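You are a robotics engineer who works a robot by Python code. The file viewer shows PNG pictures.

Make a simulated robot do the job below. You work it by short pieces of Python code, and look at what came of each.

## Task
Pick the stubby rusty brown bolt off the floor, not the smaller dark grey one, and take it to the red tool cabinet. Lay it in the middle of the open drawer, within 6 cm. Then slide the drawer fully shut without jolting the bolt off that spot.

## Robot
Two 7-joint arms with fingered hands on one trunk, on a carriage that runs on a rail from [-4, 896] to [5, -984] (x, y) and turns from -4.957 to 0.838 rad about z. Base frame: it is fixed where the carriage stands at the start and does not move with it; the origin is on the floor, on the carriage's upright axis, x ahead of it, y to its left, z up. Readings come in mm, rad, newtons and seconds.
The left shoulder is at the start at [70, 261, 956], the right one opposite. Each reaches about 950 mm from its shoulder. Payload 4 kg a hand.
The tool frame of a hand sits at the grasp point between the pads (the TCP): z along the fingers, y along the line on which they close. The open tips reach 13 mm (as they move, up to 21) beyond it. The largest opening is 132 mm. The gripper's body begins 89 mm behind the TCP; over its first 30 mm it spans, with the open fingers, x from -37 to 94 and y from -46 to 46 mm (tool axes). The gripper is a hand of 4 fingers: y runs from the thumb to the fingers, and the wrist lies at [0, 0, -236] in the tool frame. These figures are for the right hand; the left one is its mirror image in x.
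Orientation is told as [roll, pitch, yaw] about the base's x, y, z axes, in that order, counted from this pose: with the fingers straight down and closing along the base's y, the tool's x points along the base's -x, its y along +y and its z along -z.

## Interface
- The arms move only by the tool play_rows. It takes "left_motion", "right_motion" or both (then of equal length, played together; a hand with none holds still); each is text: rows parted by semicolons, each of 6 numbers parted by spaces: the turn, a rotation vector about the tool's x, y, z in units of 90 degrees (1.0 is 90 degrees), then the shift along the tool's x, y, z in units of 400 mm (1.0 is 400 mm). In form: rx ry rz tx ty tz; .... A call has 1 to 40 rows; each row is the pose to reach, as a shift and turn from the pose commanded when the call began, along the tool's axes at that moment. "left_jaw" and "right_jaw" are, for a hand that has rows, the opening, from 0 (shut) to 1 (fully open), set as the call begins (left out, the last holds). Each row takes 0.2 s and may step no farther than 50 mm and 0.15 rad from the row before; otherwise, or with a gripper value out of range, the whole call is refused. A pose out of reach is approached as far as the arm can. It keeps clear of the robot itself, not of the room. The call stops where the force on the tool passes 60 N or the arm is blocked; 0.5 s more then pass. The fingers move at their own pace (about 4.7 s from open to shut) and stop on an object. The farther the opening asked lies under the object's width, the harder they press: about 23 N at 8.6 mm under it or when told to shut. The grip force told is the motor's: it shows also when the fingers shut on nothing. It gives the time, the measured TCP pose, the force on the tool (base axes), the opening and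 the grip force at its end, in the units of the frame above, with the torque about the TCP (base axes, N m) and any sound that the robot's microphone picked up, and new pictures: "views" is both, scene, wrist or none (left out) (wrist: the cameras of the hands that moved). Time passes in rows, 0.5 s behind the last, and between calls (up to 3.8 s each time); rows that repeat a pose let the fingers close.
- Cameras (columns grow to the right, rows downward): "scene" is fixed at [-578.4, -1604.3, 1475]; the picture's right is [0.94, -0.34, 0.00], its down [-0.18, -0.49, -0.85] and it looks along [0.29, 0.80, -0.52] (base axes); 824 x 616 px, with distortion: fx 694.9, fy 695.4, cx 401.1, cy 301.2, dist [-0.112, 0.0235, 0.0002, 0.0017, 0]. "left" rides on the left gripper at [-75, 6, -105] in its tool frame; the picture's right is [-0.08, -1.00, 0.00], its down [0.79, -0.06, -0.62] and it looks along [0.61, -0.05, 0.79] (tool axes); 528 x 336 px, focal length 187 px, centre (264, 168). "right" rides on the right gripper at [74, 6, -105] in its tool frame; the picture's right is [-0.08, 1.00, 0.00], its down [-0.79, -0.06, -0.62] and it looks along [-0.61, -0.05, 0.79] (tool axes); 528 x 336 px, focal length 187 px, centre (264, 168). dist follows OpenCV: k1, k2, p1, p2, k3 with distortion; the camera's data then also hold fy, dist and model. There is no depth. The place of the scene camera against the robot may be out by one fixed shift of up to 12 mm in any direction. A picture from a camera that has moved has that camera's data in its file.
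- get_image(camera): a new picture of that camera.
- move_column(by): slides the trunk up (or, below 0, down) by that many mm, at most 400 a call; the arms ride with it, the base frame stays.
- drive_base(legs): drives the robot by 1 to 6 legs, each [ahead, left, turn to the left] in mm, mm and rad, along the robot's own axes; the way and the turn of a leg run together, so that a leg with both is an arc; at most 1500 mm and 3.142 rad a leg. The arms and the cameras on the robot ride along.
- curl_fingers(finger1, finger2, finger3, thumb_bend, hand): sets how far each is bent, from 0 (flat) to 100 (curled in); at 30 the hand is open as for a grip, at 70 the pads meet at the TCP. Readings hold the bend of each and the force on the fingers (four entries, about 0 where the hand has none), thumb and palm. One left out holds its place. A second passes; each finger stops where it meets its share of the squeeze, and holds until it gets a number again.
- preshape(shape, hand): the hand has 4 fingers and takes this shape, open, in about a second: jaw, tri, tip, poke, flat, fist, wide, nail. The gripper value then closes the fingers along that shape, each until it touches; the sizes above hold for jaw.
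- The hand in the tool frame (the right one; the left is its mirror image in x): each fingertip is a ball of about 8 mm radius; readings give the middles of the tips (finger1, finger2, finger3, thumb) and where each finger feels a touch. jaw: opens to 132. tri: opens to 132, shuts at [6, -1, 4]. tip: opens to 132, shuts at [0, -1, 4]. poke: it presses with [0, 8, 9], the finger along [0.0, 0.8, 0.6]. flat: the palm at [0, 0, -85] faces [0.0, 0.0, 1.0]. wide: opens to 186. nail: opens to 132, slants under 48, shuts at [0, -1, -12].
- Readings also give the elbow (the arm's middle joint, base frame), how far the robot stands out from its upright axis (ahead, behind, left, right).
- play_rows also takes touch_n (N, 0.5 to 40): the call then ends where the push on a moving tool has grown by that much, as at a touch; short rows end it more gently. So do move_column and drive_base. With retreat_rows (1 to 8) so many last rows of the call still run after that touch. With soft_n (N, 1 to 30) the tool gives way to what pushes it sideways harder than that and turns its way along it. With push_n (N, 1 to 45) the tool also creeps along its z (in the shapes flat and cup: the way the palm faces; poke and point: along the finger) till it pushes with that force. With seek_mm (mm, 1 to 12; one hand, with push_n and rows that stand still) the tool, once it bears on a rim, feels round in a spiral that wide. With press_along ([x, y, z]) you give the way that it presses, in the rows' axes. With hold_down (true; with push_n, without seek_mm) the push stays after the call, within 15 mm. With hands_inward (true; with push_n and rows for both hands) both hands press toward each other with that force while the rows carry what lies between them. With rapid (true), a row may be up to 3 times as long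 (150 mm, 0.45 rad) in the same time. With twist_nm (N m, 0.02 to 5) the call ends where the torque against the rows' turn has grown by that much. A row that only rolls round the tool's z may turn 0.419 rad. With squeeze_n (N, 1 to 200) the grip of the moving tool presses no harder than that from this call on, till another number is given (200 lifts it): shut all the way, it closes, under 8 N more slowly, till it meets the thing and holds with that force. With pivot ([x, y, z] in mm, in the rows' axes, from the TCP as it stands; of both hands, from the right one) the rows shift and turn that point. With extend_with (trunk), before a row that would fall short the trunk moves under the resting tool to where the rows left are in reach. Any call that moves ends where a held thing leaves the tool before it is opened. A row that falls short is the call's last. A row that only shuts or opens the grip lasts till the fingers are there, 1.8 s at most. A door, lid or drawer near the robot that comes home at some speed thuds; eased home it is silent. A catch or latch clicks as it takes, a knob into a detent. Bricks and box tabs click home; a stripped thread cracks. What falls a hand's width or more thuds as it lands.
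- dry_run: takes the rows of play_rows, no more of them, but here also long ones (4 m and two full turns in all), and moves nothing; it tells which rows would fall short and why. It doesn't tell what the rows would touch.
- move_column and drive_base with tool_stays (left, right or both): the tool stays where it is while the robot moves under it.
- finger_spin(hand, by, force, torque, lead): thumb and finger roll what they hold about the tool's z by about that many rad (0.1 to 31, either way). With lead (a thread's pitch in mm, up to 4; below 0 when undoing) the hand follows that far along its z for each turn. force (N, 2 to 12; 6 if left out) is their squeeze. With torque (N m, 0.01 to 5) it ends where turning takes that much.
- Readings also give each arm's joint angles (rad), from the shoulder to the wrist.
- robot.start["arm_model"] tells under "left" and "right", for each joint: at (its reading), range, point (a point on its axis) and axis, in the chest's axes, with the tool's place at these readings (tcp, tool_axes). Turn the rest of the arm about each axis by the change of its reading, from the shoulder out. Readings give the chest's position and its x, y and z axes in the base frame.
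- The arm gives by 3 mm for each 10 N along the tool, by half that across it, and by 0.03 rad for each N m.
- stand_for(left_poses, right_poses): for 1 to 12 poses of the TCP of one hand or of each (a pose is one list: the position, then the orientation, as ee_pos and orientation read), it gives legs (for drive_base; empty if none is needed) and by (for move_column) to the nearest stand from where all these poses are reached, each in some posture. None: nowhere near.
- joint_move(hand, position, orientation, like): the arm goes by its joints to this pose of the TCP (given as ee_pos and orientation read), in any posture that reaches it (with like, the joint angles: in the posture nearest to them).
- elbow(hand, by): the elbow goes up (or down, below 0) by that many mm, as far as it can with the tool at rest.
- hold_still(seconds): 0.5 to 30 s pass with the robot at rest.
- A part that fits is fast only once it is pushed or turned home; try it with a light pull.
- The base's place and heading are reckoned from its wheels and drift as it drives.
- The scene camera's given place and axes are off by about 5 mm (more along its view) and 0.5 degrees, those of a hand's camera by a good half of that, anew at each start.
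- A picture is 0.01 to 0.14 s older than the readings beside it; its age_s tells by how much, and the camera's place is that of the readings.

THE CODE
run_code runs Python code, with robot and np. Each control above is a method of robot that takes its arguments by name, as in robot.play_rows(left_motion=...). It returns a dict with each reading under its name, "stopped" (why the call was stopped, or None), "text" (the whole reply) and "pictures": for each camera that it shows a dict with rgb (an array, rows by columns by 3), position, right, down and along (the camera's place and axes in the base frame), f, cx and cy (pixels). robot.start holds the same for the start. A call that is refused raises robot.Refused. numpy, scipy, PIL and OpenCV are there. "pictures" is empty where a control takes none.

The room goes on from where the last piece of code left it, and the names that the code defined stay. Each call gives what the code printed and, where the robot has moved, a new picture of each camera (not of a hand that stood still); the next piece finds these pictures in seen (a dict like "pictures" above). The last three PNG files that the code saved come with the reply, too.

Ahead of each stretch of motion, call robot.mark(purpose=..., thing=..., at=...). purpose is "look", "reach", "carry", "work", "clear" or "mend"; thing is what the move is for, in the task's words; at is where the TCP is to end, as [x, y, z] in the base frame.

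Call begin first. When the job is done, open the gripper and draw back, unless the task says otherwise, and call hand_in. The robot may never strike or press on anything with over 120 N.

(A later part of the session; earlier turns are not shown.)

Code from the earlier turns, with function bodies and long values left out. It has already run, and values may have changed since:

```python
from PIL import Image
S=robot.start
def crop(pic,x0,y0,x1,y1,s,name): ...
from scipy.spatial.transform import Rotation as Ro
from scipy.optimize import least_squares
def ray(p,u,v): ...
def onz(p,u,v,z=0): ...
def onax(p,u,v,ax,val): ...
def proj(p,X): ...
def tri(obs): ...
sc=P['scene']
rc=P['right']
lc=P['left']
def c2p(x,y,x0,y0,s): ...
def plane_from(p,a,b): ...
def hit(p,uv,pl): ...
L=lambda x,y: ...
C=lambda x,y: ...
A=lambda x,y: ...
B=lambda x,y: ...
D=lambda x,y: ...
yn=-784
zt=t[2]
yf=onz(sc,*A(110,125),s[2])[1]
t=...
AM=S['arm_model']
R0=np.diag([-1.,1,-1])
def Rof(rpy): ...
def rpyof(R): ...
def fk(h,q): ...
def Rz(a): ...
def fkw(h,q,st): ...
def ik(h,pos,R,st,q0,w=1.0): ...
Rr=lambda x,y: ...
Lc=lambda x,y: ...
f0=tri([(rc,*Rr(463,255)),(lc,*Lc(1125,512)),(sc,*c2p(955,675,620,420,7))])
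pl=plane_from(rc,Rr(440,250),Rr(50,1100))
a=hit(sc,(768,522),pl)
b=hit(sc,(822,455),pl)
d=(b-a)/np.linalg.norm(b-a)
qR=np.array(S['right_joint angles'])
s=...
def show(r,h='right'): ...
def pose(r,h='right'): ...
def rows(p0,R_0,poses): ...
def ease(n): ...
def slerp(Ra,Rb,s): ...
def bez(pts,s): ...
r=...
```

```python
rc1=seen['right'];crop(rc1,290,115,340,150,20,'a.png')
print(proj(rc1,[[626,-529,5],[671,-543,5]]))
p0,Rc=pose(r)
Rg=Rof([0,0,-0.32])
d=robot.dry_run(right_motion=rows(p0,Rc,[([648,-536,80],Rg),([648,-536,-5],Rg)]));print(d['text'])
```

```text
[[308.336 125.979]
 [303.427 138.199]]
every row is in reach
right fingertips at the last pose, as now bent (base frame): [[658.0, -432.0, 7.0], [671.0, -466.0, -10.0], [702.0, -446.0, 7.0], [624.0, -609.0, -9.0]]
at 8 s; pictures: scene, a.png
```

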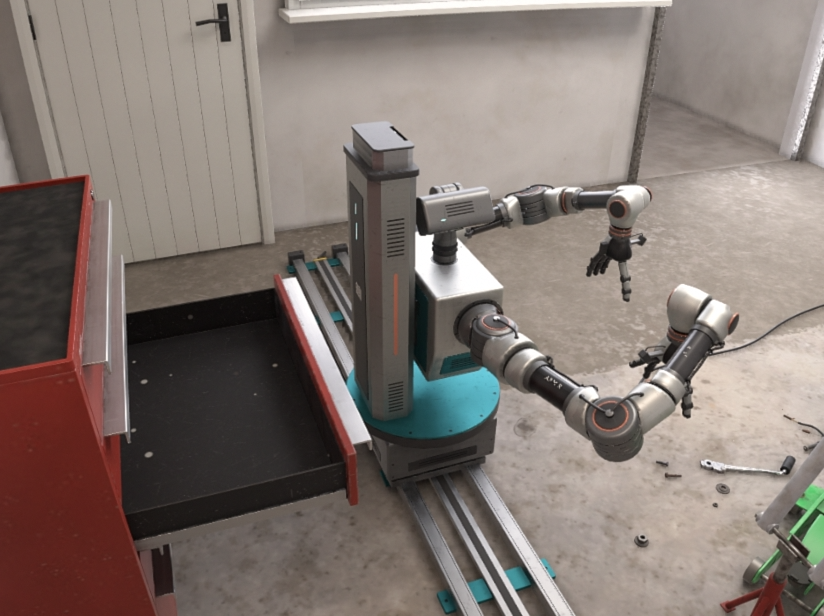

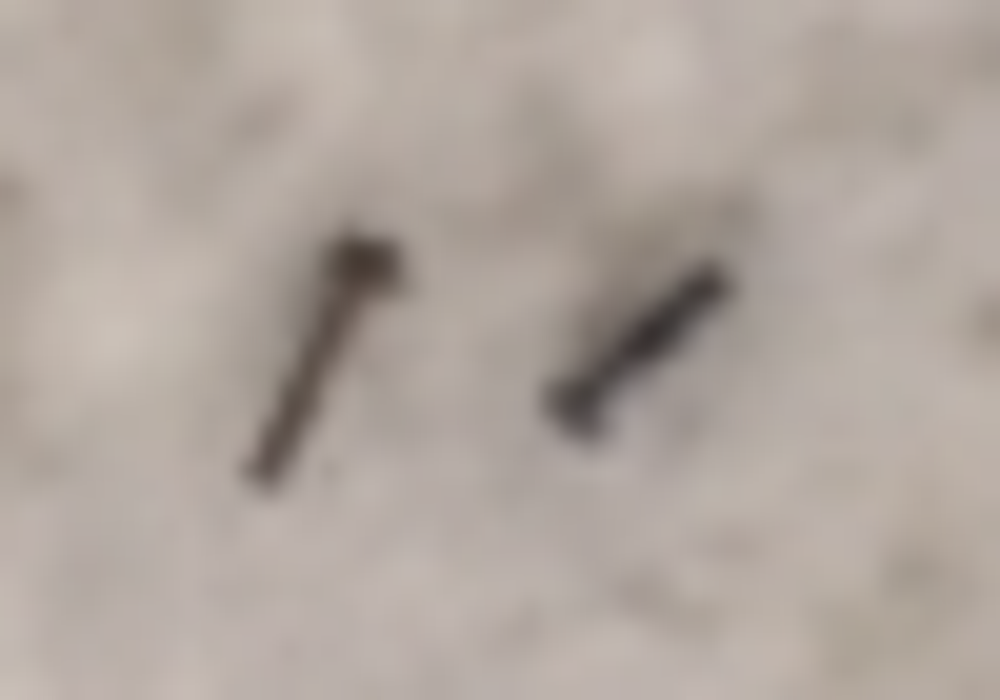

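```python
E=lambda x,y:c2p(x,y,290,115,20)
h=onz(rc1,*E(372,238),5);t=onz(rc1,*E(258,485),3);print(h,t,np.arctan2(*(t-h)[1::-1]))
yaw=np.arctan2(*(t-h)[1::-1]);g=h+(t-h)*0.42
Rg=Rof([0,0,yaw]);tgt=np.array([g[0],g[1],50.])
ps=[(bez([p0,[g[0]-20,g[1]-10,260],tgt],s),slerp(Rc,Rg,s)) for s in ease(20)]
print(max(np.linalg.norm(np.diff([p for p,_ in ps],axis=0),axis=1)))
robot.mark(purpose='reach',thing='stubby rusty brown bolt',at=[float(g[0]),float(g[1]),3])
r=robot.play_rows(right_motion=rows(p0,Rc,ps),right_jaw=22/132,views='both');show(r)
cmd=(tgt,Rg)
```

```text
[ 627.401 -529.765    5.   ] [ 673.983 -546.168    3.   ] -0.3385694893996109
40.37295436467222
t 12.6 stopped None
  ee_pos [647.7, -539.2, 49.6]
  orientation [-0.003, 0.001, -0.34]
  force [-0.4, -0.9, 0.4]
  wrist_torque [-0.01, -0.02, 0.0]
  gripper_width 21.5
  finger_force 0.1
  finger forces [0.0, 0.0, 0.0, 0.0, 0.0, 0.1]
  fingertips [[23.6, 103.0, -12.0], [-0.5, 19.1, -11.3], [-23.4, 103.2, -12.1], [1.0, -21.3, -12.5]]
  joint angles [1.042, 0.62, -1.316, 0.836, -1.852, 1.244, 2.117]
  elbow [350.1, -634.9, 399.8]
  right joints allow a turn about the tool's z of [0.873, -5.061]
  trunk travel left (down, up) [-33.0, 907.0]
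  robot x, y, heading [0.1, -181.1, 0.001]
  stands out [714.0, 218.0, 1289.0, 1013.0]
  chest position [0.0, -182.0, 557.3]
at 13 s; pictures: scene, right
```

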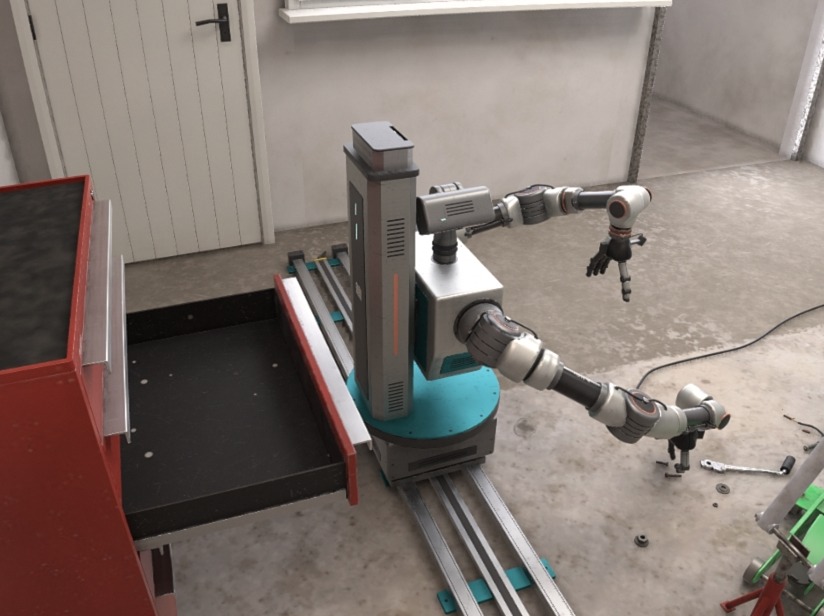

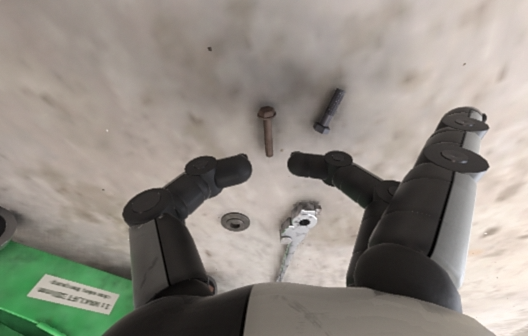

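```python
rc2=seen['right'];crop(rc2,220,80,360,200,8,'a.png')
p0,Rc=pose(r)
tips=np.array(r['right_fingertips'])@Rc.T+p0
print(tips,(proj(rc2,tips)-[220,80]+.5)*8)
print(r['text'])
print({a:b for a,b in rc2.items() if a!='rgb'})
```

```text
[[ 659.823 -434.196   61.315]
 [ 654.563 -521.332   60.842]
 [ 704.199 -449.681   61.367]
 [ 639.678 -558.916   62.165]] [[1859.486  353.964]
 [ 595.683  703.638]
 [1568.165  860.434]
 [  90.922  727.905]]
time: 12.6
left_ee_pos: [530.1, -248.2, 515.1]
left_orientation: [0.001, 0.0, -0.001]
left_force: [0.1, -0.6, -0.4]
left_wrist_torque: [0.0, -0.01, 0.0]
left_gripper_width: 131.8
left_finger_force: 0.2
left_shape: jaw
left_bend: [30.0, 30.0, 30.0, 30.0]
left_finger forces: [0.0, 0.1, 0.0, 0.0, 0.0, 0.1]
left_fingertips: [[-23.5, 73.3, 5.3], [1.1, 74.4, 5.2], [23.4, 74.3, 5.0], [0.2, -75.8, 3.7]]
left_joint angles: [1.778, 0.007, -1.302, 1.115, -1.497, 1.902, -0.422]
left_elbow: [433.8, 50.1, 639.1]
right_ee_pos: [647.7, -539.2, 49.6]
right_orientation: [-0.003, 0.001, -0.34]
right_force: [-0.4, -0.9, 0.4]
right_wrist_torque: [-0.01, -0.02, 0.0]
right_gripper_width: 21.5
right_finger_force: 0.1
right_shape: nail
right_bend: [0.0, 69.0, 0.0, 52.0]
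right_finger forces: [0.0, 0.0, 0.0, 0.0, 0.0, 0.1]
right_fingertips: [[23.6, 103.0, -12.0], [-0.5, 19.1, -11.3], [-23.4, 103.2, -12.1], [1.0, -21.3, -12.5]]
right_joint angles: [1.042, 0.62, -1.316, 0.836, -1.852, 1.244, 2.117]
right_elbow: [350.1, -634.9, 399.8]
right joints allow a turn about the tool's z of: [0.873, -5.061]
trunk travel left (down, up): [-33.0, 907.0]
robot x, y, heading: [0.1, -181.1, 0.001]
stands out: [714.0, 218.0, 1289.0, 1013.0]
chest position: [0.0, -182.0, 557.3]
chest axes: [[1.0, -0.0021, 0.0], [0.0021, 1.0, 0.0001], [0.0, -0.0001, 1.0]]
{'position': array([ 579.7, -509. ,  155.6]), 'right': array([ 0.403,  0.915, -0.003]), 'down': array([ 0.722, -0.316,  0.615]), 'along': array([ 0.562, -0.25 , -0.788]), 'f': 187.2, 'cx': 264.0, 'cy': 168.0, 'age_s': 0.099}
at 13 s; pictures: a.png
```

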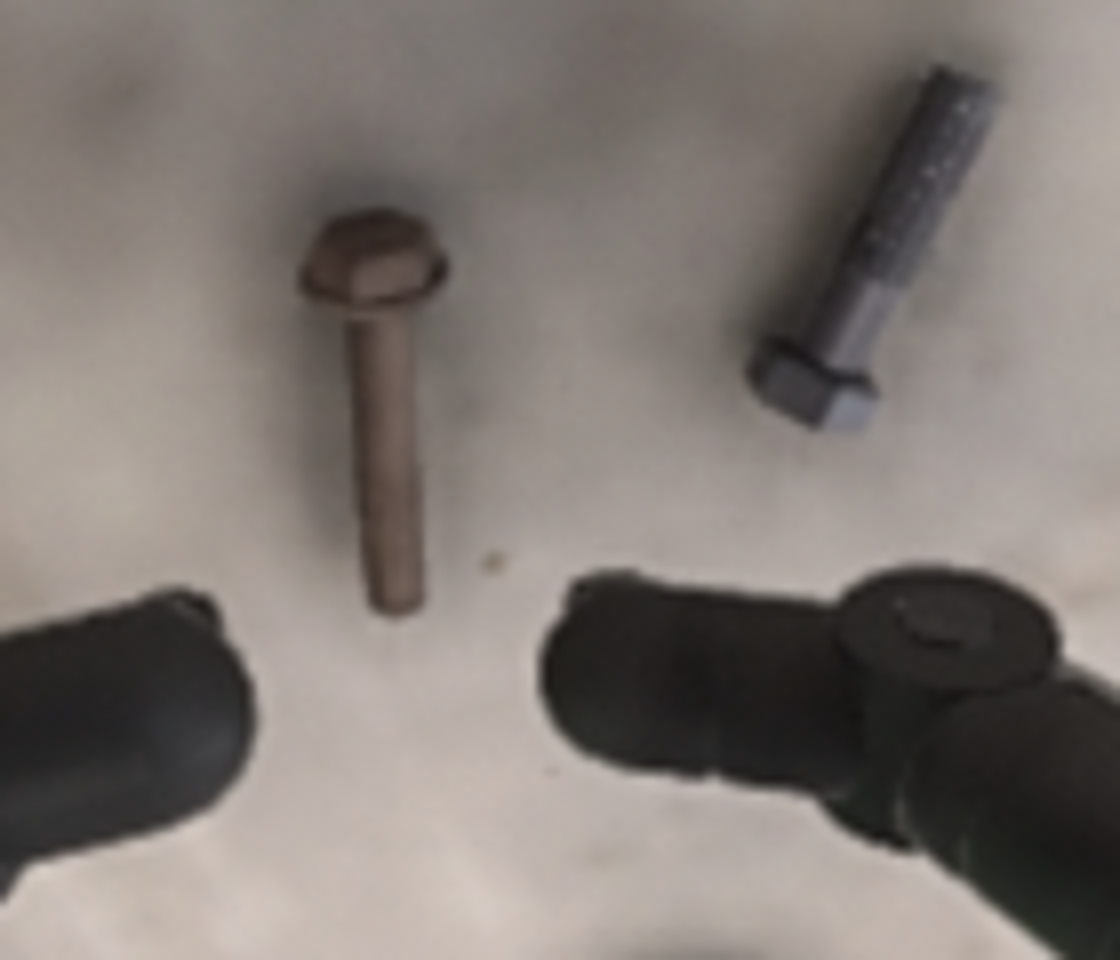

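```python
def fix(p):
    q=dict(p);q['position']=np.array(p['position'])-3.3*np.array(p['right'])+1.6*np.array(p['down']);return q
F=lambda x,y:c2p(x,y,220,80,8)
for c in (rc2,fix(rc2)):
    fl=onz(c,*F(374,270),7.5);tp=onz(c,*F(397,598),3)
    a=onz(c,*F(299,276),7.5);b=onz(c,*F(449,265),7.5)
    print(fl,tp,np.arctan2(*(tp-fl)[1::-1]),'len',np.linalg.norm(tp-fl),'flange',np.linalg.norm(a-b),'shaft',np.linalg.norm(onz(c,*F(354,450),5)-onz(c,*F(419,446),5)))
    print(' tool',Rc.T@(fl-p0),Rc.T@(tp-p0))
print(tri([(fix(rc2),*F(374,270)),(fix(rc1),*E(362,268))]),tri([(fix(rc2),*F(397,598)),(fix(rc1),*E(260,480))]))
print('grey',Rc.T@(onz(fix(rc2),*F(750,375),5)-p0))
```

```text
[ 634.128 -531.45     7.5  ] [ 674.93  -545.967    3.   ] -0.3418259159425723 len 43.541447400841314 flange 15.35973793003352 shaft 7.313428053696874
 tool [15.338  2.907 42.107] [-27.975   2.841  46.564]
[ 634.318 -535.127    7.5  ] [ 675.376 -549.734    3.   ] -0.341812706224013 len 43.81066152295116 flange 15.462901231291925 shaft 7.3617331003057345
 tool [13.932 -0.496 42.116] [-29.651  -0.562  46.572]
(array([ 633.759, -534.912,    7.282]), [0.6, 0.6]) (array([ 673.975, -549.323,    4.659]), [0.3, 0.3])
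grey [-1.916 39.656 44.479]
at 13 s; pictures: none, as the robot has not moved
```

```python
def ontool(c,uv,ax,val,p0,Rc):
    o,d=ray(c,*uv);o=Rc.T@(o-p0);d=Rc.T@d;return o+d*(val-o[ax])/d[ax]
c=fix(rc2)
for x in (8,10):
    print('knuckle',ontool(c,F(947,625),0,x,p0,Rc),'next',ontool(c,(389,189),0,x,p0,Rc),'thumb kn',ontool(c,(200,164),0,x+2,p0,Rc))
for uv in [(750,375),(875,400),(820,428),(775,342),(935,68),(998,90)]:
    print('grey',Rc.T@(onz(c,*F(*uv),6)-p0))
```

```text
knuckle [  8.     40.238 -17.539] next [  8.     55.299 -44.566] thumb kn [ 10.    -40.585 -18.305]
knuckle [ 10.     39.069 -20.278] next [ 10.     53.669 -46.477] thumb kn [ 12.    -39.236 -21.107]
grey [-1.42  39.408 43.481]
grey [-5.419 53.34  43.435]
grey [-8.419 47.715 43.449]
grey [ 2.236 41.744 43.477]
grey [29.278 54.278 43.467]
grey [26.783 60.653 43.445]
at 13 s; pictures: none, as the robot has not moved
```

```python
p0,Rc=pose(r)
tgt=p0+Rc@np.array([-6,-0.5,0]);tgt[2]=2.5
Rg=Rof([0,0,-0.342-0.314])
ps=[]
for s in ease(6):
    s2=min(1,s*1.5)
    p=p0+(tgt-p0)*s2;p[2]=p0[2]+(tgt[2]-p0[2])*s
    ps.append((p,slerp(Rc,Rg,s2)))
robot.mark(purpose='reach',thing='stubby rusty brown bolt',at=[float(tgt[0]),float(tgt[1]),-2])
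r=robot.play_rows(right_motion=rows(p0,Rc,ps),right_jaw=18.5/132,touch_n=3,views='both');show(r)
crop(r['pictures']['right'],200,100,380,220,6,'a.png')
```

```text
t 15.0 stopped None
  ee_pos [651.9, -541.7, 4.0]
  orientation [0.0, 0.001, -0.658]
  force [0.3, 0.4, 0.3]
  wrist_torque [0.0, 0.02, 0.0]
  gripper_width 16.4
  finger_force 0.2
  finger forces [0.1, 0.0, 0.0, 0.0, 0.0, 0.0]
  fingertips [[23.6, 102.1, -12.4], [0.4, 16.9, -10.0], [-23.9, 101.6, -11.4], [0.3, -19.0, -12.0]]
  joint angles [0.993, 0.525, -1.286, 0.637, -1.854, 1.164, 2.325]
  elbow [357.9, -606.4, 381.0]
  right joints allow a turn about the tool's z of [0.698, -5.236]
  trunk travel left (down, up) [-33.0, 907.0]
  robot x, y, heading [0.1, -181.1, 0.001]
  stands out [746.0, 218.0, 1289.0, 1013.0]
  chest position [0.0, -182.0, 557.3]
at 15 s; pictures: scene, right, a.png
```

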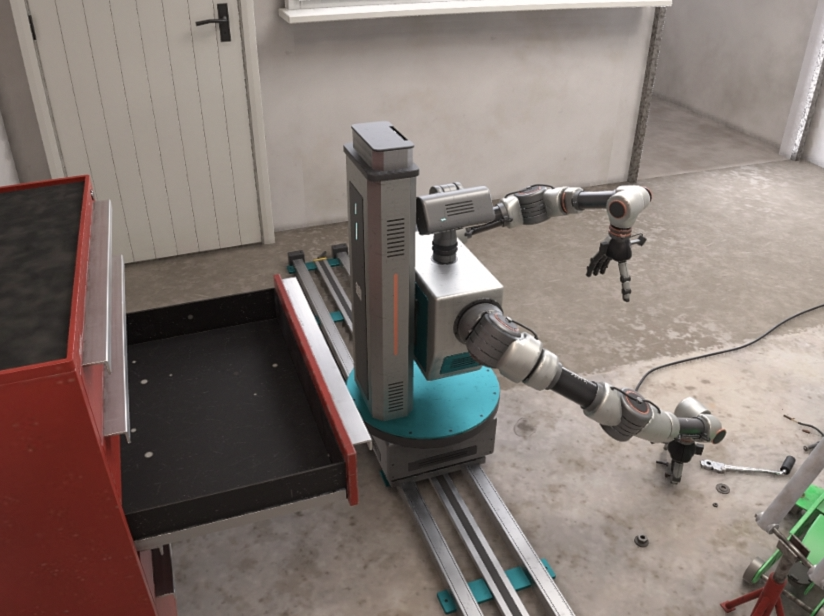

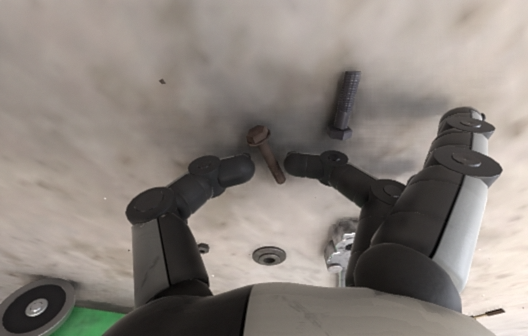

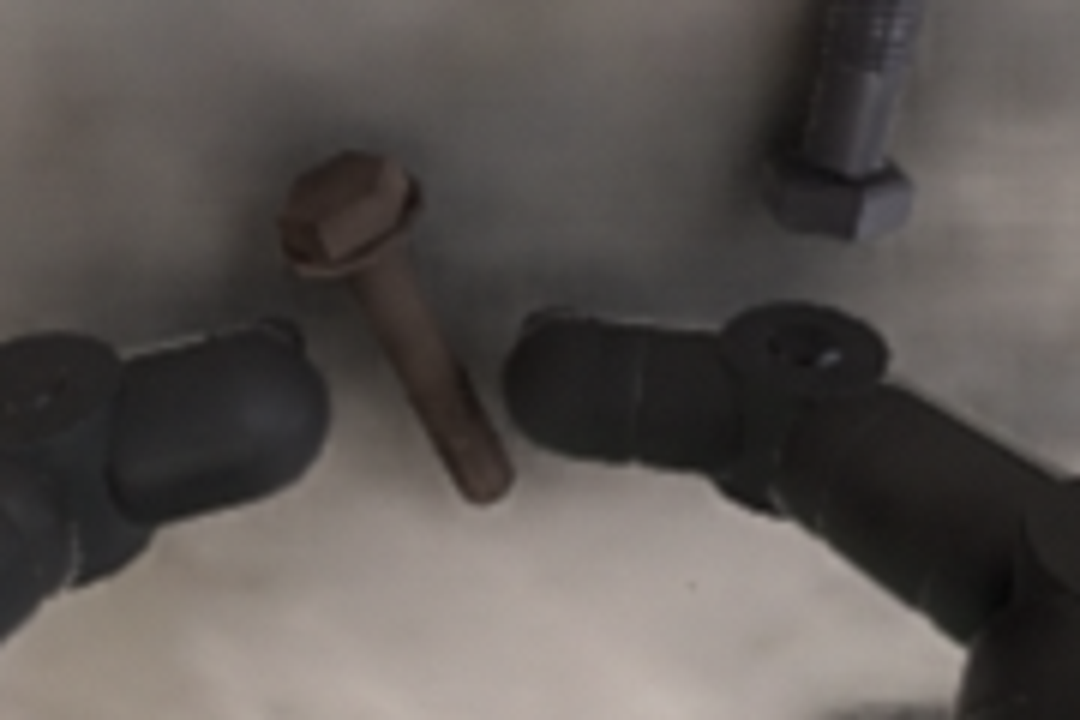

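```python
Z='0 0 0 0 0 0'
robot.mark(purpose='reach',thing='stubby rusty brown bolt',at=[652,-542,-2])
r=robot.play_rows(right_motion='; '.join([Z]*5),push_n=3);show(r)
if r['right_force'][2]>1.5 or r['right_force'][2]<-1.5:
    r=robot.play_rows(right_motion='; '.join([Z]*8),right_jaw=0,squeeze_n=5,push_n=3,views='wrist');show(r)
    crop(r['pictures']['right'],200,100,380,220,6,'a.png')
```

```text
t 16.4 stopped None
  ee_pos [652.0, -542.0, -1.3]
  orientation [0.001, 0.003, -0.656]
  force [0.4, -1.4, 0.9]
  wrist_torque [0.01, 0.02, 0.0]
  gripper_width 16.4
  finger_force 0.1
  finger forces [0.1, 0.0, 0.0, 0.1, 0.0, 0.0]
  fingertips [[23.6, 102.1, -12.4], [0.4, 16.9, -10.0], [-23.9, 101.6, -11.4], [0.3, -19.0, -12.0]]
  joint angles [0.988, 0.517, -1.286, 0.618, -1.854, 1.154, 2.313]
  elbow [362.6, -604.4, 381.0]
  right joints allow a turn about the tool's z of [0.698, -5.236]
  trunk travel left (down, up) [-33.0, 907.0]
  robot x, y, heading [0.1, -181.1, 0.001]
  stands out [746.0, 218.0, 1289.0, 1013.0]
  chest position [0.0, -182.0, 557.3]
at 16 s; pictures: scene, right
```

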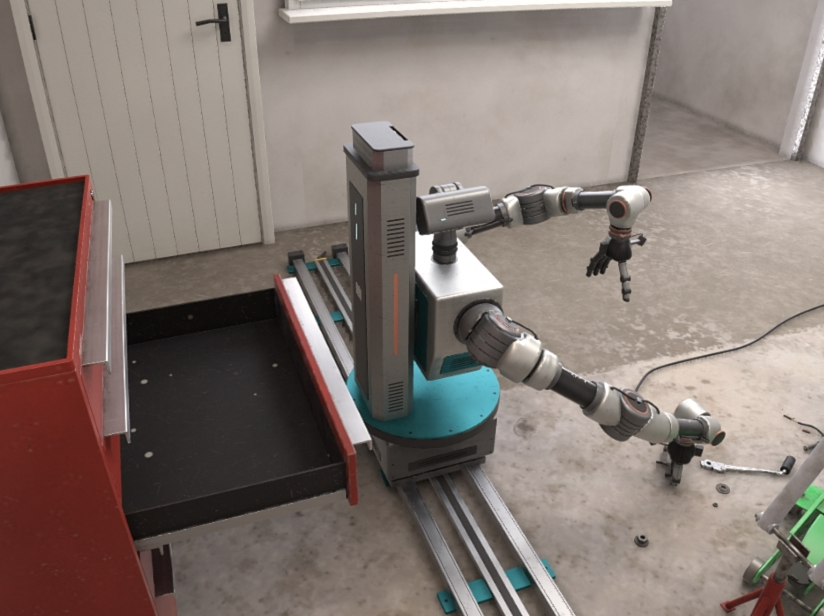

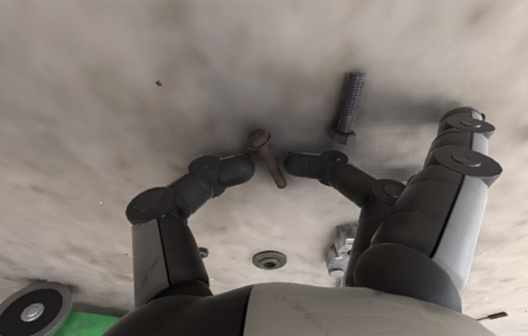

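```python
print(r['text'][-700:])
r=robot.play_rows(right_motion='; '.join([Z]*4),push_n=3);show(r)
if r['right_force'][2]>1.2:
    r=robot.play_rows(right_motion='; '.join([Z]*8),right_jaw=0,squeeze_n=5,push_n=3,views='wrist');show(r)
    crop(r['pictures']['right'],200,100,380,220,6,'a.png')
```

```text
wrist_torque: [0.01, 0.02, 0.0]
right_gripper_width: 16.4
right_finger_force: 0.1
right_shape: nail
right_bend: [1.0, 70.0, 1.0, 54.0]
right_finger forces: [0.1, 0.0, 0.0, 0.1, 0.0, 0.0]
right_fingertips: [[23.6, 102.1, -12.4], [0.4, 16.9, -10.0], [-23.9, 101.6, -11.4], [0.3, -19.0, -12.0]]
right_joint angles: [0.988, 0.517, -1.286, 0.618, -1.854, 1.154, 2.313]
right_elbow: [362.6, -604.4, 381.0]
right joints allow a turn about the tool's z of: [0.698, -5.236]
trunk travel left (down, up): [-33.0, 907.0]
robot x, y, heading: [0.1, -181.1, 0.001]
stands out: [746.0, 218.0, 1289.0, 1013.0]
chest position: [0.0, -182.0, 557.3]
chest axes: [[1.0, -0.002, 0.0], [0.002, 1.0, 0.0], [0.0, 0.0, 1.0]]
t 17.5 stopped None
  ee_pos [651.3, -542.0, -2.7]
  orientation [-0.001, 0.001, -0.659]
  force [-1.8, 0.0, 2.8]
  wrist_torque [-0.02, 0.02, -0.01]
  gripper_width 18.7
  finger_force 0.2
  finger forces [0.0, 1.0, 0.0, 0.0, 2.7, 0.1]
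  fingertips [[23.6, 102.1, -12.4], [0.4, 16.9, -10.0], [-23.9, 101.6, -11.4], [-0.3, -18.7, -13.0]]
  joint angles [0.986, 0.51, -1.285, 0.604, -1.852, 1.148, 2.307]
  elbow [357.6, -599.3, 376.4]
  right joints allow a turn about the tool's z of [0.698, -5.236]
  trunk travel left (down, up) [-33.0, 907.0]
  robot x, y, heading [0.1, -181.1, 0.001]
  stands out [746.0, 219.0, 1289.0, 1013.0]
  chest position [-0.2, -181.9, 557.3]
t 20.0 stopped None
  ee_pos [653.5, -538.2, -1.6]
  orientation [0.014, 0.001, -0.656]
  force [1.6, 2.5, 4.3]
  wrist_torque [0.31, -0.25, -0.01]
  gripper_width 2.7
  finger_force 4.7
  finger forces [2.2, 3.6, 2.3, 0.0, 3.5, 0.0]
  fingertips [[22.7, 95.8, -6.4], [0.1, 7.6, -11.1], [-22.7, 96.5, -6.3], [0.0, -12.6, -13.8]]
  joint angles [0.983, 0.52, -1.279, 0.623, -1.845, 1.141, 2.309]
  elbow [356.8, -602.0, 376.0]
  right joints allow a turn about the tool's z of [0.698, -5.236]
  trunk travel left (down, up) [-33.0, 907.0]
  robot x, y, heading [0.1, -181.1, 0.001]
  stands out [743.0, 219.0, 1289.0, 1013.0]
  chest position [-0.3, -181.9, 557.3]
at 20 s; pictures: scene, right, a.png
```

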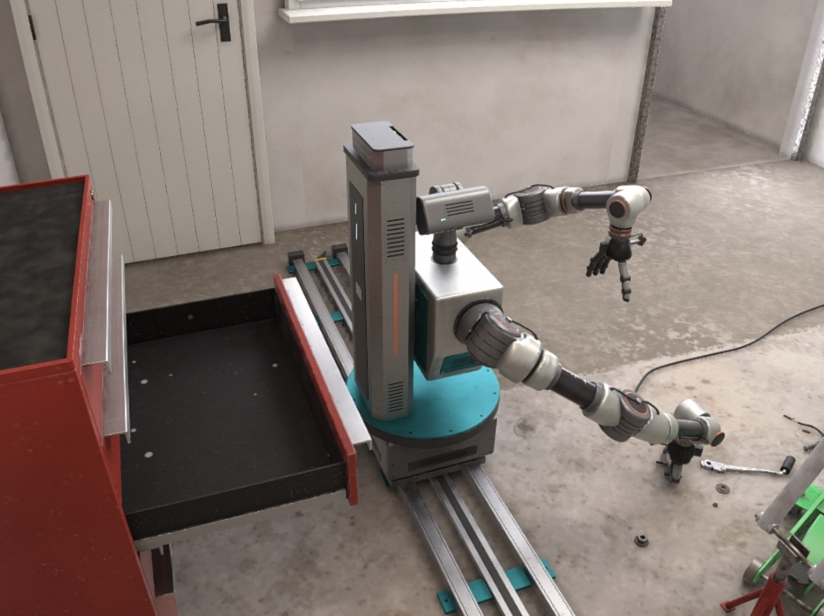

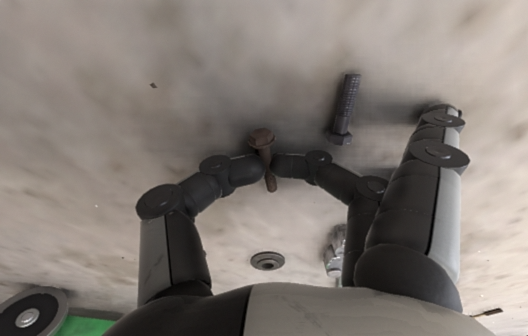

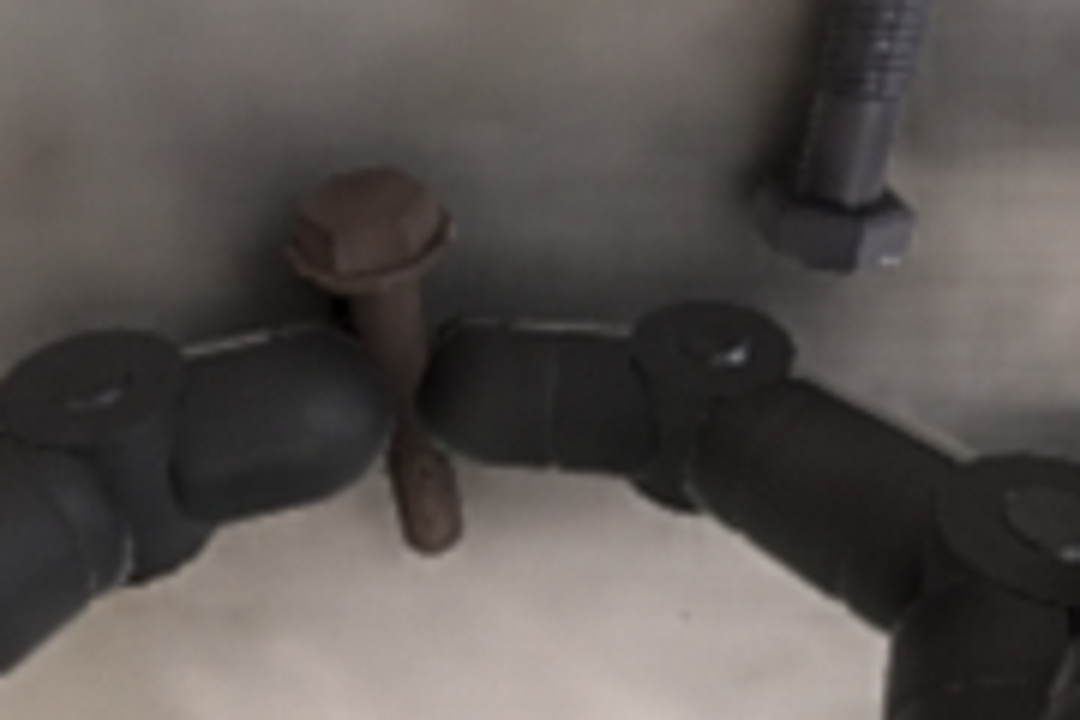

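```python
robot.mark(purpose='carry',thing='stubby rusty brown bolt',at=[-570,-460,556])
r=robot.play_rows(right_motion='; '.join('0 0 0 0 0 %.4f'%(-z/400) for z in [5,13,21,29,37,45,55,65]),views='both');show(r)
crop(r['pictures']['right'],200,100,380,220,6,'a.png')
```

```text
t 22.1 stopped None
  ee_pos [650.9, -539.8, 61.1]
  orientation [-0.002, 0.001, -0.655]
  force [0.1, 1.3, -0.8]
  wrist_torque [-0.01, 0.01, -0.01]
  gripper_width 2.7
  finger_force 4.8
  finger forces [0.0, 3.7, 0.0, 0.0, 3.6, 0.0]
  fingertips [[22.6, 92.4, -2.2], [0.1, 7.6, -11.1], [-22.8, 92.3, -3.0], [0.0, -12.6, -13.8]]
  joint angles [1.051, 0.625, -1.297, 0.843, -1.857, 1.265, 2.429]
  elbow [353.7, -638.6, 404.6]
  right joints allow a turn about the tool's z of [0.524, -5.411]
  trunk travel left (down, up) [-33.0, 907.0]
  robot x, y, heading [0.1, -181.1, 0.001]
  stands out [738.0, 218.0, 1289.0, 1013.0]
  chest position [0.0, -182.0, 557.2]
at 22 s; pictures: scene, right, a.png
```

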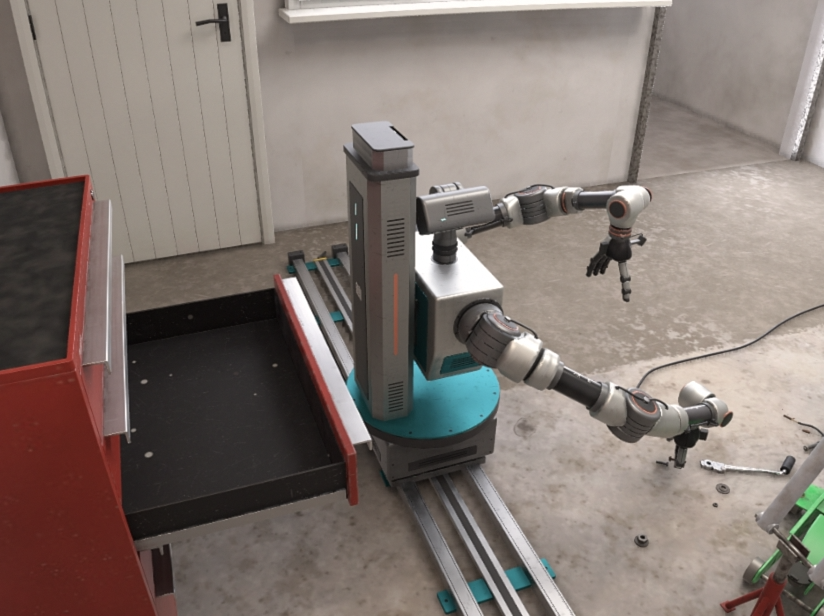

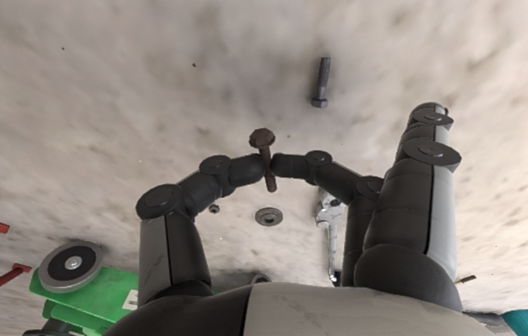

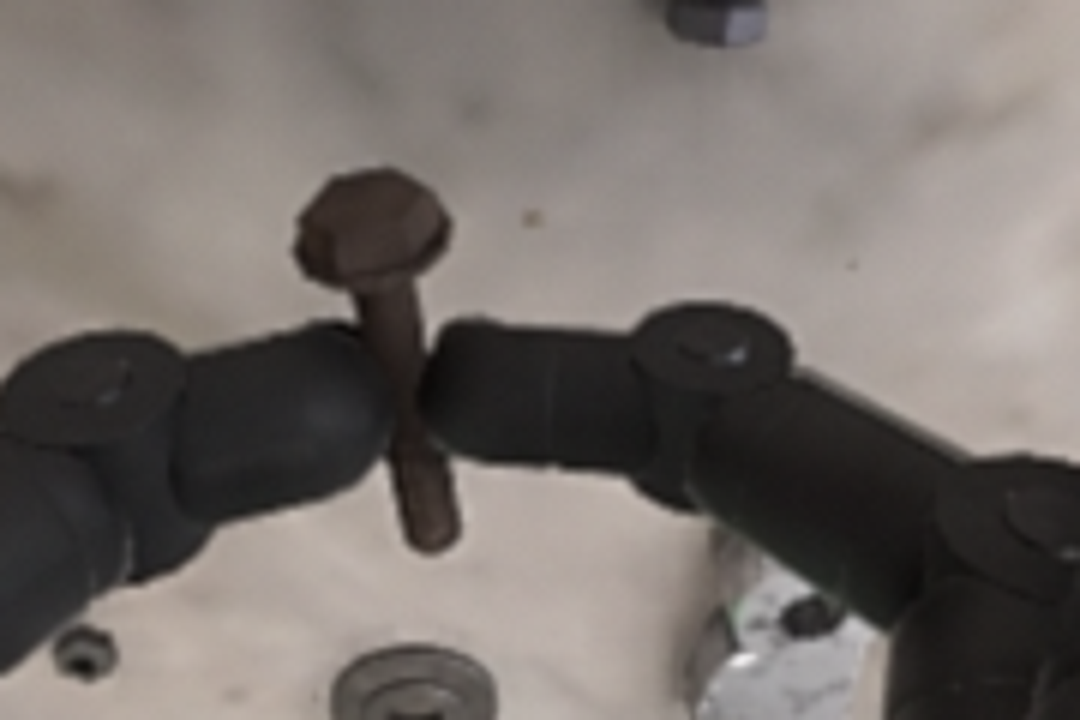

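```python
qR=np.array(r['right_joint angles']);p0,Rc=pose(r)
boxes={'cab':([-1200,-810,0],[-700,-105,965]),'dr':([-735,-785,545],[-320,-138,667])}
def dbox(P,b):
    lo,hi=map(np.array,b);return np.linalg.norm(np.maximum(0,np.maximum(lo-P,P-hi)),axis=-1).min()
def armpts(pts): return np.vstack([np.linspace(pts[i],pts[i+1],6) for i in range(1,6)])
lo,hi=np.array(AM['right']['range']).T
def Rpush(t,roll,az=0):
    z=np.array([-np.sin(t),0,-np.cos(t)]);x=np.array([np.cos(t),0,-np.sin(t)]);y=np.cross(z,x)
    return Rz(az)@np.c_[x,y,z]@Rz(roll)
def follow(q,st,way,n=6):
    out=[]
    for p,R in way:
        pa,Ra,_=fkw('right',q,st);m=9;cc=1e9;cd=1e9;em=0
        for s in np.linspace(0,1,n+1)[1:]:
            q,e=ik('right',pa+(np.array(p)-pa)*s,slerp(Ra,R,s),st,q)
            A_=armpts(fkw('right',q,st)[2]);m=min(m,np.minimum(q-lo,hi-q).min());cc=min(cc,dbox(A_,boxes['cab']));cd=min(cd,dbox(A_,boxes['dr']));em=max(em,e)
        out.append((q.copy(),m,cc,cd,em,fkw('right',q,st)[2][3]))
    return out
Rp=Rof([0,0,-np.pi+0.05])
for st in [(-181,-1.9,956),(-181,-2.2,956),(-181,-2.0,1100),(-181,-2.3,1100),(-181,-2.2,1200)]:
  print(st)
  for roll in (-np.pi/2,):
    o=follow(qR,st,[([-540,-460,730],Rp),([-575,-460,555],Rp),([-560,-460,730],Rp),([-290,-460,720],Rpush(0.9,roll)),([-290,-460,650],Rpush(0.9,roll)),([-700,-460,650],Rpush(0.9,roll))])
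    for a in o: print('  ',a[0],'margin %.2f cab %.0f dr %.0f err %.1f'%a[1:5],a[5].round())
print('bench',onz(lc,1060/2.5,665/2.5,150),onz(lc,1265/2.5,375/2.5,0),onz(lc,1030/2.5,630/2.5,0))
```

```text
(-181, -1.9, 956)
   [ 0.42   1.083 -0.065  1.86  -1.884  2.007  3.002] margin 0.00 cab 57 dr 19 err 48.2 [-613. -152.  808.]
   [ 0.186  0.982 -0.147  1.754 -2.132  1.733  2.999] margin 0.00 cab 61 dr 69 err 0.0 [-583. -129.  755.]
   [ 0.45   1.104 -0.092  1.826 -1.883  2.007  3.002] margin 0.00 cab 52 dr 81 err 35.6 [-616. -152.  816.]
   [ 1.771  0.164 -1.996  2.034 -1.598  2.007  3.002] margin 0.00 cab 68 dr 185 err 43.3 [-419. -500. 1017.]
   [ 1.582  0.162 -2.032  1.957 -1.771  2.007  3.002] margin 0.00 cab 279 dr 186 err 39.5 [-421. -505.  946.]
   [ 2.019  1.065 -2.522  1.929 -2.348  1.495  2.278] margin 0.04 cab 76 dr 96 err 0.0 [-630. -238. 1018.]
(-181, -2.2, 956)
   [ 1.014  0.729 -0.696  1.612 -1.974  2.007  3.002] margin 0.00 cab 50 dr 19 err 32.7 [-594. -157.  822.]
   [ 0.782  0.725 -0.774  1.497 -2.15   1.706  2.96 ] margin 0.01 cab 76 dr 69 err 0.0 [-570. -128.  764.]
   [ 1.035  0.741 -0.71   1.586 -1.976  2.007  3.002] margin 0.00 cab 70 dr 99 err 20.2 [-597. -155.  829.]
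   [ 1.772 -0.141 -1.947  1.88  -1.695  2.007  2.906] margin 0.00 cab 91 dr 198 err 2.7 [-398. -423. 1018.]
   [ 1.65  -0.186 -2.064  1.81  -1.794  1.943  2.943] margin 0.01 cab 307 dr 197 err 0.0 [-387. -432.  970.]
   [ 1.891  0.546 -2.426  1.65  -2.181  1.33   2.254] margin 0.14 cab 111 dr 96 err 0.0 [-583. -239. 1037.]
(-181, -2.0, 1100)
   [ 0.372  0.776 -0.201  1.816 -2.263  1.961  3.002] margin 0.00 cab 62 dr 139 err 0.0 [-552. -144.  859.]
   [ 0.247  0.686 -0.267  1.442 -2.424  1.547  2.784] margin 0.03 cab 116 dr 69 err 0.0 [-517. -132.  823.]
   [ 0.381  0.798 -0.192  1.768 -2.255  1.939  2.957] margin 0.04 cab 104 dr 99 err 0.0 [-558. -142.  866.]
   [ 1.404  0.034 -2.076  1.809 -1.963  2.007  3.002] margin 0.00 cab 117 dr 203 err 25.2 [-405. -475. 1023.]
   [ 1.231  0.028 -2.099  1.693 -2.136  2.007  3.002] margin 0.00 cab 300 dr 196 err 2.4 [-396. -458.  961.]
   [ 1.567  0.749 -2.41   1.593 -2.426  1.322  2.466] margin 0.05 cab 103 dr 96 err 0.0 [-603. -298. 1076.]
(-181, -2.3, 1100)
   [ 0.856  0.567 -0.8    1.522 -2.194  1.82   3.002] margin 0.00 cab 27 dr 139 err 0.0 [-550. -133.  903.]
   [ 0.72   0.478 -0.85   1.118 -2.323  1.436  2.776] margin 0.03 cab 117 dr 69 err 0.0 [-514. -139.  857.]
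   [ 0.872  0.577 -0.795  1.472 -2.19   1.803  2.952] margin 0.05 cab 106 dr 99 err 0.0 [-554. -132.  908.]
   [ 1.398 -0.229 -2.052  1.648 -2.079  2.007  2.803] margin 0.00 cab 135 dr 207 err 0.0 [-390. -394. 1024.]
   [ 1.276 -0.259 -2.152  1.506 -2.171  1.918  2.792] margin 0.01 cab 316 dr 197 err 0.0 [-373. -388.  981.]
   [ 1.513  0.343 -2.325  1.296 -2.339  1.234  2.279] margin 0.17 cab 129 dr 96 err 0.0 [-556. -256. 1058.]
(-181, -2.2, 1200)
   [ 0.689  0.677 -0.825  1.481 -2.222  1.593  3.002] margin 0.00 cab 50 dr 223 err 0.0 [-550. -127.  978.]
   [ 0.618  0.483 -0.844  0.894 -2.312  1.189  2.707] margin 0.04 cab 118 dr 69 err 0.0 [-502. -168.  934.]
   [ 0.702  0.685 -0.816  1.431 -2.212  1.578  2.952] margin 0.05 cab 107 dr 99 err 0.0 [-553. -127.  983.]
   [ 1.129 -0.114 -2.054  1.516 -2.339  2.007  2.774] margin 0.00 cab 136 dr 207 err 0.0 [-387. -388. 1030.]
   [ 1.011 -0.151 -2.119  1.317 -2.426  1.885  2.74 ] margin 0.02 cab 322 dr 197 err 0.0 [-362. -375.  993.]
   [ 1.255  0.415 -2.215  1.121 -2.503  1.191  2.324] margin 0.20 cab 136 dr 96 err 0.0 [-548. -274. 1073.]
bench [-1191.801 -1809.569   150.   ] [   77.754 -1663.981     0.   ] [-1203.772 -1788.77      0.   ]
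at 22 s; pictures: none, as the robot has not moved
```

```python
G=lambda x,y:c2p(x,y,200,100,6)
c=fix(r['pictures']['right'])
hb=ontool(c,G(373,240),2,-10,p0,Rc);tb=ontool(c,G(432,530),2,-6,p0,Rc);print('bolt in tool',hb,tb,np.arctan2(tb[1]-hb[1],hb[0]-tb[0]))
qL=np.array(r['left_joint angles'])
def leftpts(st):
    p,R,pts=fkw('left',qL,st);return np.vstack([armpts(pts),np.linspace(pts[6],p-40*R[:,2],4),p+45*R[:,1]-30*R[:,2],p-45*R[:,1]-30*R[:,2]])
import itertools,time
from multiprocessing import cpu_count
Rp=Rof([0,0,-np.pi-0.08]);Rh=Rof([0,0,-2.8])
res=[];t0=time.time()
for st in [(-181,-1.8,1200),(-181,-2.0,1200),(-181,-2.0,1280),(-50,-1.8,1150),(-50,-2.0,1150),(-100,-1.9,1200)]:
    o=follow(qR,st,[([-520,-460,730],Rh),([-575,-460,555],Rp),([-540,-460,720],Rh)],n=3)
    print(st,'place',o[1][0],'err',round(o[1][4],1))
    LP=leftpts(st)
    for t,roll,az in [(0.7,-np.pi/2,0),(0.9,-np.pi/2,0),(0.9,-np.pi/2,0.4)]:
        Rq=Rpush(t,roll,az)
        o2=follow(o[2][0],st,[([-290,-470,720],Rq),([-300,-470,650],Rq),([-500,-470,650],Rq),([-700,-470,650],Rq)],n=2)
        dl=min(np.linalg.norm(armpts(fkw('right',a[0],st)[2])[:,None]-LP[None],axis=2).min() for a in o+o2)
        print('   ',t,az,'margins',[round(a[1],2) for a in o2],'cab',round(min(a[2] for a in o2)),'left',round(dl),'q6',[round(a[0][5],2) for a in o2])
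print(time.time()-t0)
```

```text
bolt in tool [ 18.164  -3.863 -10.   ] [-25.305  -0.325  -6.   ] 0.08121156393336895
(-181, -1.8, 1200) place [ 0.056  0.867 -0.4    1.254 -2.211  1.122  2.995] err 0.0
    0.7 0 margins [np.float64(0.0), np.float64(0.07), np.float64(0.19), np.float64(0.33)] cab 91 left 311 q6 [np.float64(2.01), np.float64(1.87), np.float64(1.55), np.float64(1.12)]
    0.9 0 margins [np.float64(0.0), np.float64(0.0), np.float64(0.06), np.float64(0.28)] cab 113 left 283 q6 [np.float64(2.01), np.float64(1.95), np.float64(1.67), np.float64(1.26)]
    0.9 0.4 margins [np.float64(0.0), np.float64(0.03), np.float64(0.05), np.float64(0.0)] cab 121 left 271 q6 [np.float64(2.01), np.float64(1.88), np.float64(1.57), np.float64(1.13)]
(-181, -2.0, 1200) place [ 0.492  0.771 -0.906  1.095 -2.134  1.092  2.999] err 0.0
    0.7 0 margins [np.float64(0.0), np.float64(0.07), np.float64(0.28), np.float64(0.34)] cab 94 left 277 q6 [np.float64(2.01), np.float64(1.86), np.float64(1.56), np.float64(1.15)]
    0.9 0 margins [np.float64(0.0), np.float64(0.06), np.float64(0.16), np.float64(0.26)] cab 126 left 239 q6 [np.float64(2.01), np.float64(1.88), np.float64(1.61), np.float64(1.21)]
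    0.9 0.4 margins [np.float64(0.0), np.float64(0.06), np.float64(0.14), np.float64(0.04)] cab 124 left 250 q6 [np.float64(2.01), np.float64(1.88), np.float64(1.55), np.float64(1.07)]
(-181, -2.0, 1280) place [ 0.615  0.629 -1.262  0.698 -1.862  0.813  2.855] err 0.0
    0.7 0 margins [np.float64(0.08), np.float64(0.23), np.float64(0.27), np.float64(0.29)] cab 117 left 323 q6 [np.float64(1.86), np.float64(1.7), np.float64(1.41), np.float64(1.0)]
    0.9 0 margins [np.float64(0.02), np.float64(0.1), np.float64(0.21), np.float64(0.2)] cab 142 left 320 q6 [np.float64(1.98), np.float64(1.82), np.float64(1.56), np.float64(1.14)]
    0.9 0.4 margins [np.float64(0.07), np.float64(0.02), np.float64(0.0), np.float64(0.0)] cab 131 left 326 q6 [np.float64(1.94), np.float64(1.78), np.float64(1.46), np.float64(0.97)]
(-50, -1.8, 1150) place [ 0.493  0.777 -0.655  1.027 -2.175  1.239  3.002] err 0.0
    0.7 0 margins [np.float64(0.0), np.float64(0.07), np.float64(0.25), np.float64(0.42)] cab 89 left 227 q6 [np.float64(2.01), np.float64(1.87), np.float64(1.6), np.float64(1.23)]
    0.9 0 margins [np.float64(0.0), np.float64(0.06), np.float64(0.23), np.float64(0.44)] cab 122 left 204 q6 [np.float64(2.01), np.float64(1.89), np.float64(1.64), np.float64(1.27)]
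    0.9 0.4 margins [np.float64(0.0), np.float64(0.06), np.float64(0.18), np.float64(0.13)] cab 104 left 233 q6 [np.float64(2.01), np.float64(1.89), np.float64(1.56), np.float64(1.1)]
(-50, -2.0, 1150) place [ 0.89   0.569 -1.267  0.75  -1.907  1.103  2.965] err 0.0
    0.7 0 margins [np.float64(0.13), np.float64(0.19), np.float64(0.36), np.float64(0.51)] cab 110 left 174 q6 [np.float64(1.88), np.float64(1.76), np.float64(1.51), np.float64(1.16)]
    0.9 0 margins [np.float64(0.02), np.float64(0.08), np.float64(0.25), np.float64(0.42)] cab 138 left 178 q6 [np.float64(1.99), np.float64(1.86), np.float64(1.62), np.float64(1.24)]
    0.9 0.4 margins [np.float64(0.12), np.float64(0.18), np.float64(0.25), np.float64(0.22)] cab 119 left 179 q6 [np.float64(1.89), np.float64(1.77), np.float64(1.47), np.float64(1.02)]
(-100, -1.9, 1200) place [ 0.594  0.729 -0.971  0.912 -2.051  1.06   2.983] err 0.0
    0.7 0 margins [np.float64(0.0), np.float64(0.07), np.float64(0.27), np.float64(0.31)] cab 97 left 277 q6 [np.float64(2.01), np.float64(1.86), np.float64(1.58), np.float64(1.18)]
    0.9 0 margins [np.float64(0.0), np.float64(0.07), np.float64(0.24), np.float64(0.36)] cab 129 left 244 q6 [np.float64(2.01), np.float64(1.87), np.float64(1.62), np.float64(1.23)]
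    0.9 0.4 margins [np.float64(0.0), np.float64(0.07), np.float64(0.07), np.float64(0.04)] cab 112 left 273 q6 [np.float64(2.01), np.float64(1.87), np.float64(1.54), np.float64(1.07)]
5.008429050445557
at 22 s; pictures: none, as the robot has not moved
```

```python
st=(-181,-2.15,1260)
o=follow(qR,st,[([-520,-460,790],Rh),([-575,-460,555],Rp),([-540,-460,720],Rh)]+[(p,Rpush(0.85,-np.pi/2)) for p in ([-290,-470,720],[-300,-470,650],[-500,-470,650],[-700,-470,650])],n=3)
LP=leftpts(st)
for a in o: print(a[0],'margin %.2f cab %.0f dr %.0f err %.1f'%a[1:5],a[5].round(),'left',np.linalg.norm(armpts(fkw('right',a[0],st)[2])[:,None]-LP[None],axis=2).min().round())
tgt=np.array([518,-464,95.])
ps=[(bez([p0,p0+[-20,10,30],tgt],s),Rc) for s in ease(8)]
robot.mark(purpose='carry',thing='stubby rusty brown bolt',at=[-575,-460,556])
r=robot.play_rows(right_motion=rows(p0,Rc,ps));show(r)
if not r['stopped']:
    r=robot.move_column(by=400);print(r['stopped'],r['right_gripper_width'],r['right_finger forces'])
if not r['stopped']:
    r=robot.move_column(by=300);show(r)
```

```text
[ 0.981  0.838 -1.351  1.546 -1.957  1.337  2.931] margin 0.07 cab 90 dr 287 err 0.0 [-597. -149. 1114.] left 282.0
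[ 0.72   0.468 -1.271  0.611 -1.937  0.898  2.797] margin 0.05 cab 109 dr 69 err 0.0 [-504. -216. 1006.] left 425.0
[ 0.892  0.777 -1.353  1.351 -1.989  1.21   2.819] margin 0.14 cab 106 dr 124 err 0.0 [-582. -156. 1085.] left 348.0
[ 0.977 -0.037 -1.97   1.407 -2.516  1.941  2.685] margin 0.07 cab 173 dr 209 err 0.0 [-386. -372. 1042.] left 282.0
[ 0.871 -0.071 -2.01   1.18  -2.597  1.783  2.645] margin 0.12 cab 328 dr 187 err 0.0 [-361. -356. 1012.] left 316.0
[ 1.025  0.259 -2.045  1.243 -2.608  1.514  2.51 ] margin 0.25 cab 236 dr 103 err 0.0 [-482. -316. 1057.] left 325.0
[ 1.071  0.431 -2.023  0.92  -2.585  1.095  2.232] margin 0.25 cab 136 dr 103 err 0.0 [-530. -277. 1080.] left 362.0
t 24.1 stopped None
  ee_pos [519.4, -464.7, 94.7]
  orientation [-0.002, 0.001, -0.655]
  force [-0.1, 0.2, 0.4]
  wrist_torque [-0.03, 0.01, -0.03]
  gripper_width 2.7
  finger_force 5.1
  finger forces [0.1, 3.7, 0.1, 0.1, 3.6, 0.0]
  fingertips [[22.6, 92.4, -2.2], [0.1, 7.6, -11.1], [-22.8, 92.3, -3.0], [0.0, -12.6, -13.8]]
  joint angles [0.988, 0.843, -1.342, 1.56, -1.953, 1.353, 2.941]
  elbow [302.0, -699.6, 413.3]
  right joints allow a turn about the tool's z of [0.0, -5.934]
  trunk travel left (down, up) [-33.0, 907.0]
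  robot x, y, heading [0.0, -181.1, 0.001]
  stands out [639.0, 218.0, 1289.0, 1013.0]
  chest position [-0.1, -182.0, 557.3]
None 1.5 [0.0, 3.5, 0.0, 0.1, 3.7, 0.0]
t 34.0 stopped None
  ee_pos [519.2, -464.7, 795.4]
  orientation [0.0, 0.002, -0.655]
  force [0.2, -0.8, -2.2]
  wrist_torque [0.02, -0.01, -0.01]
  gripper_width 0.8
  finger_force 4.7
  finger forces [0.1, 3.8, 0.0, 0.0, 3.8, 0.0]
  fingertips [[22.6, 92.4, -2.2], [0.1, 7.6, -11.1], [-22.8, 92.3, -3.0], [0.0, -11.7, -12.0]]
  joint angles [1.0, 0.845, -1.358, 1.562, -1.944, 1.347, 2.944]
  elbow [300.1, -700.6, 1113.6]
  trunk travel left (down, up) [-733.0, 207.0]
  robot x, y, heading [0.1, -181.1, 0.001]
  stands out [639.0, 218.0, 1289.0, 1013.0]
  chest position [0.4, -181.8, 1254.5]
at 34 s; pictures: scene, right, left
```

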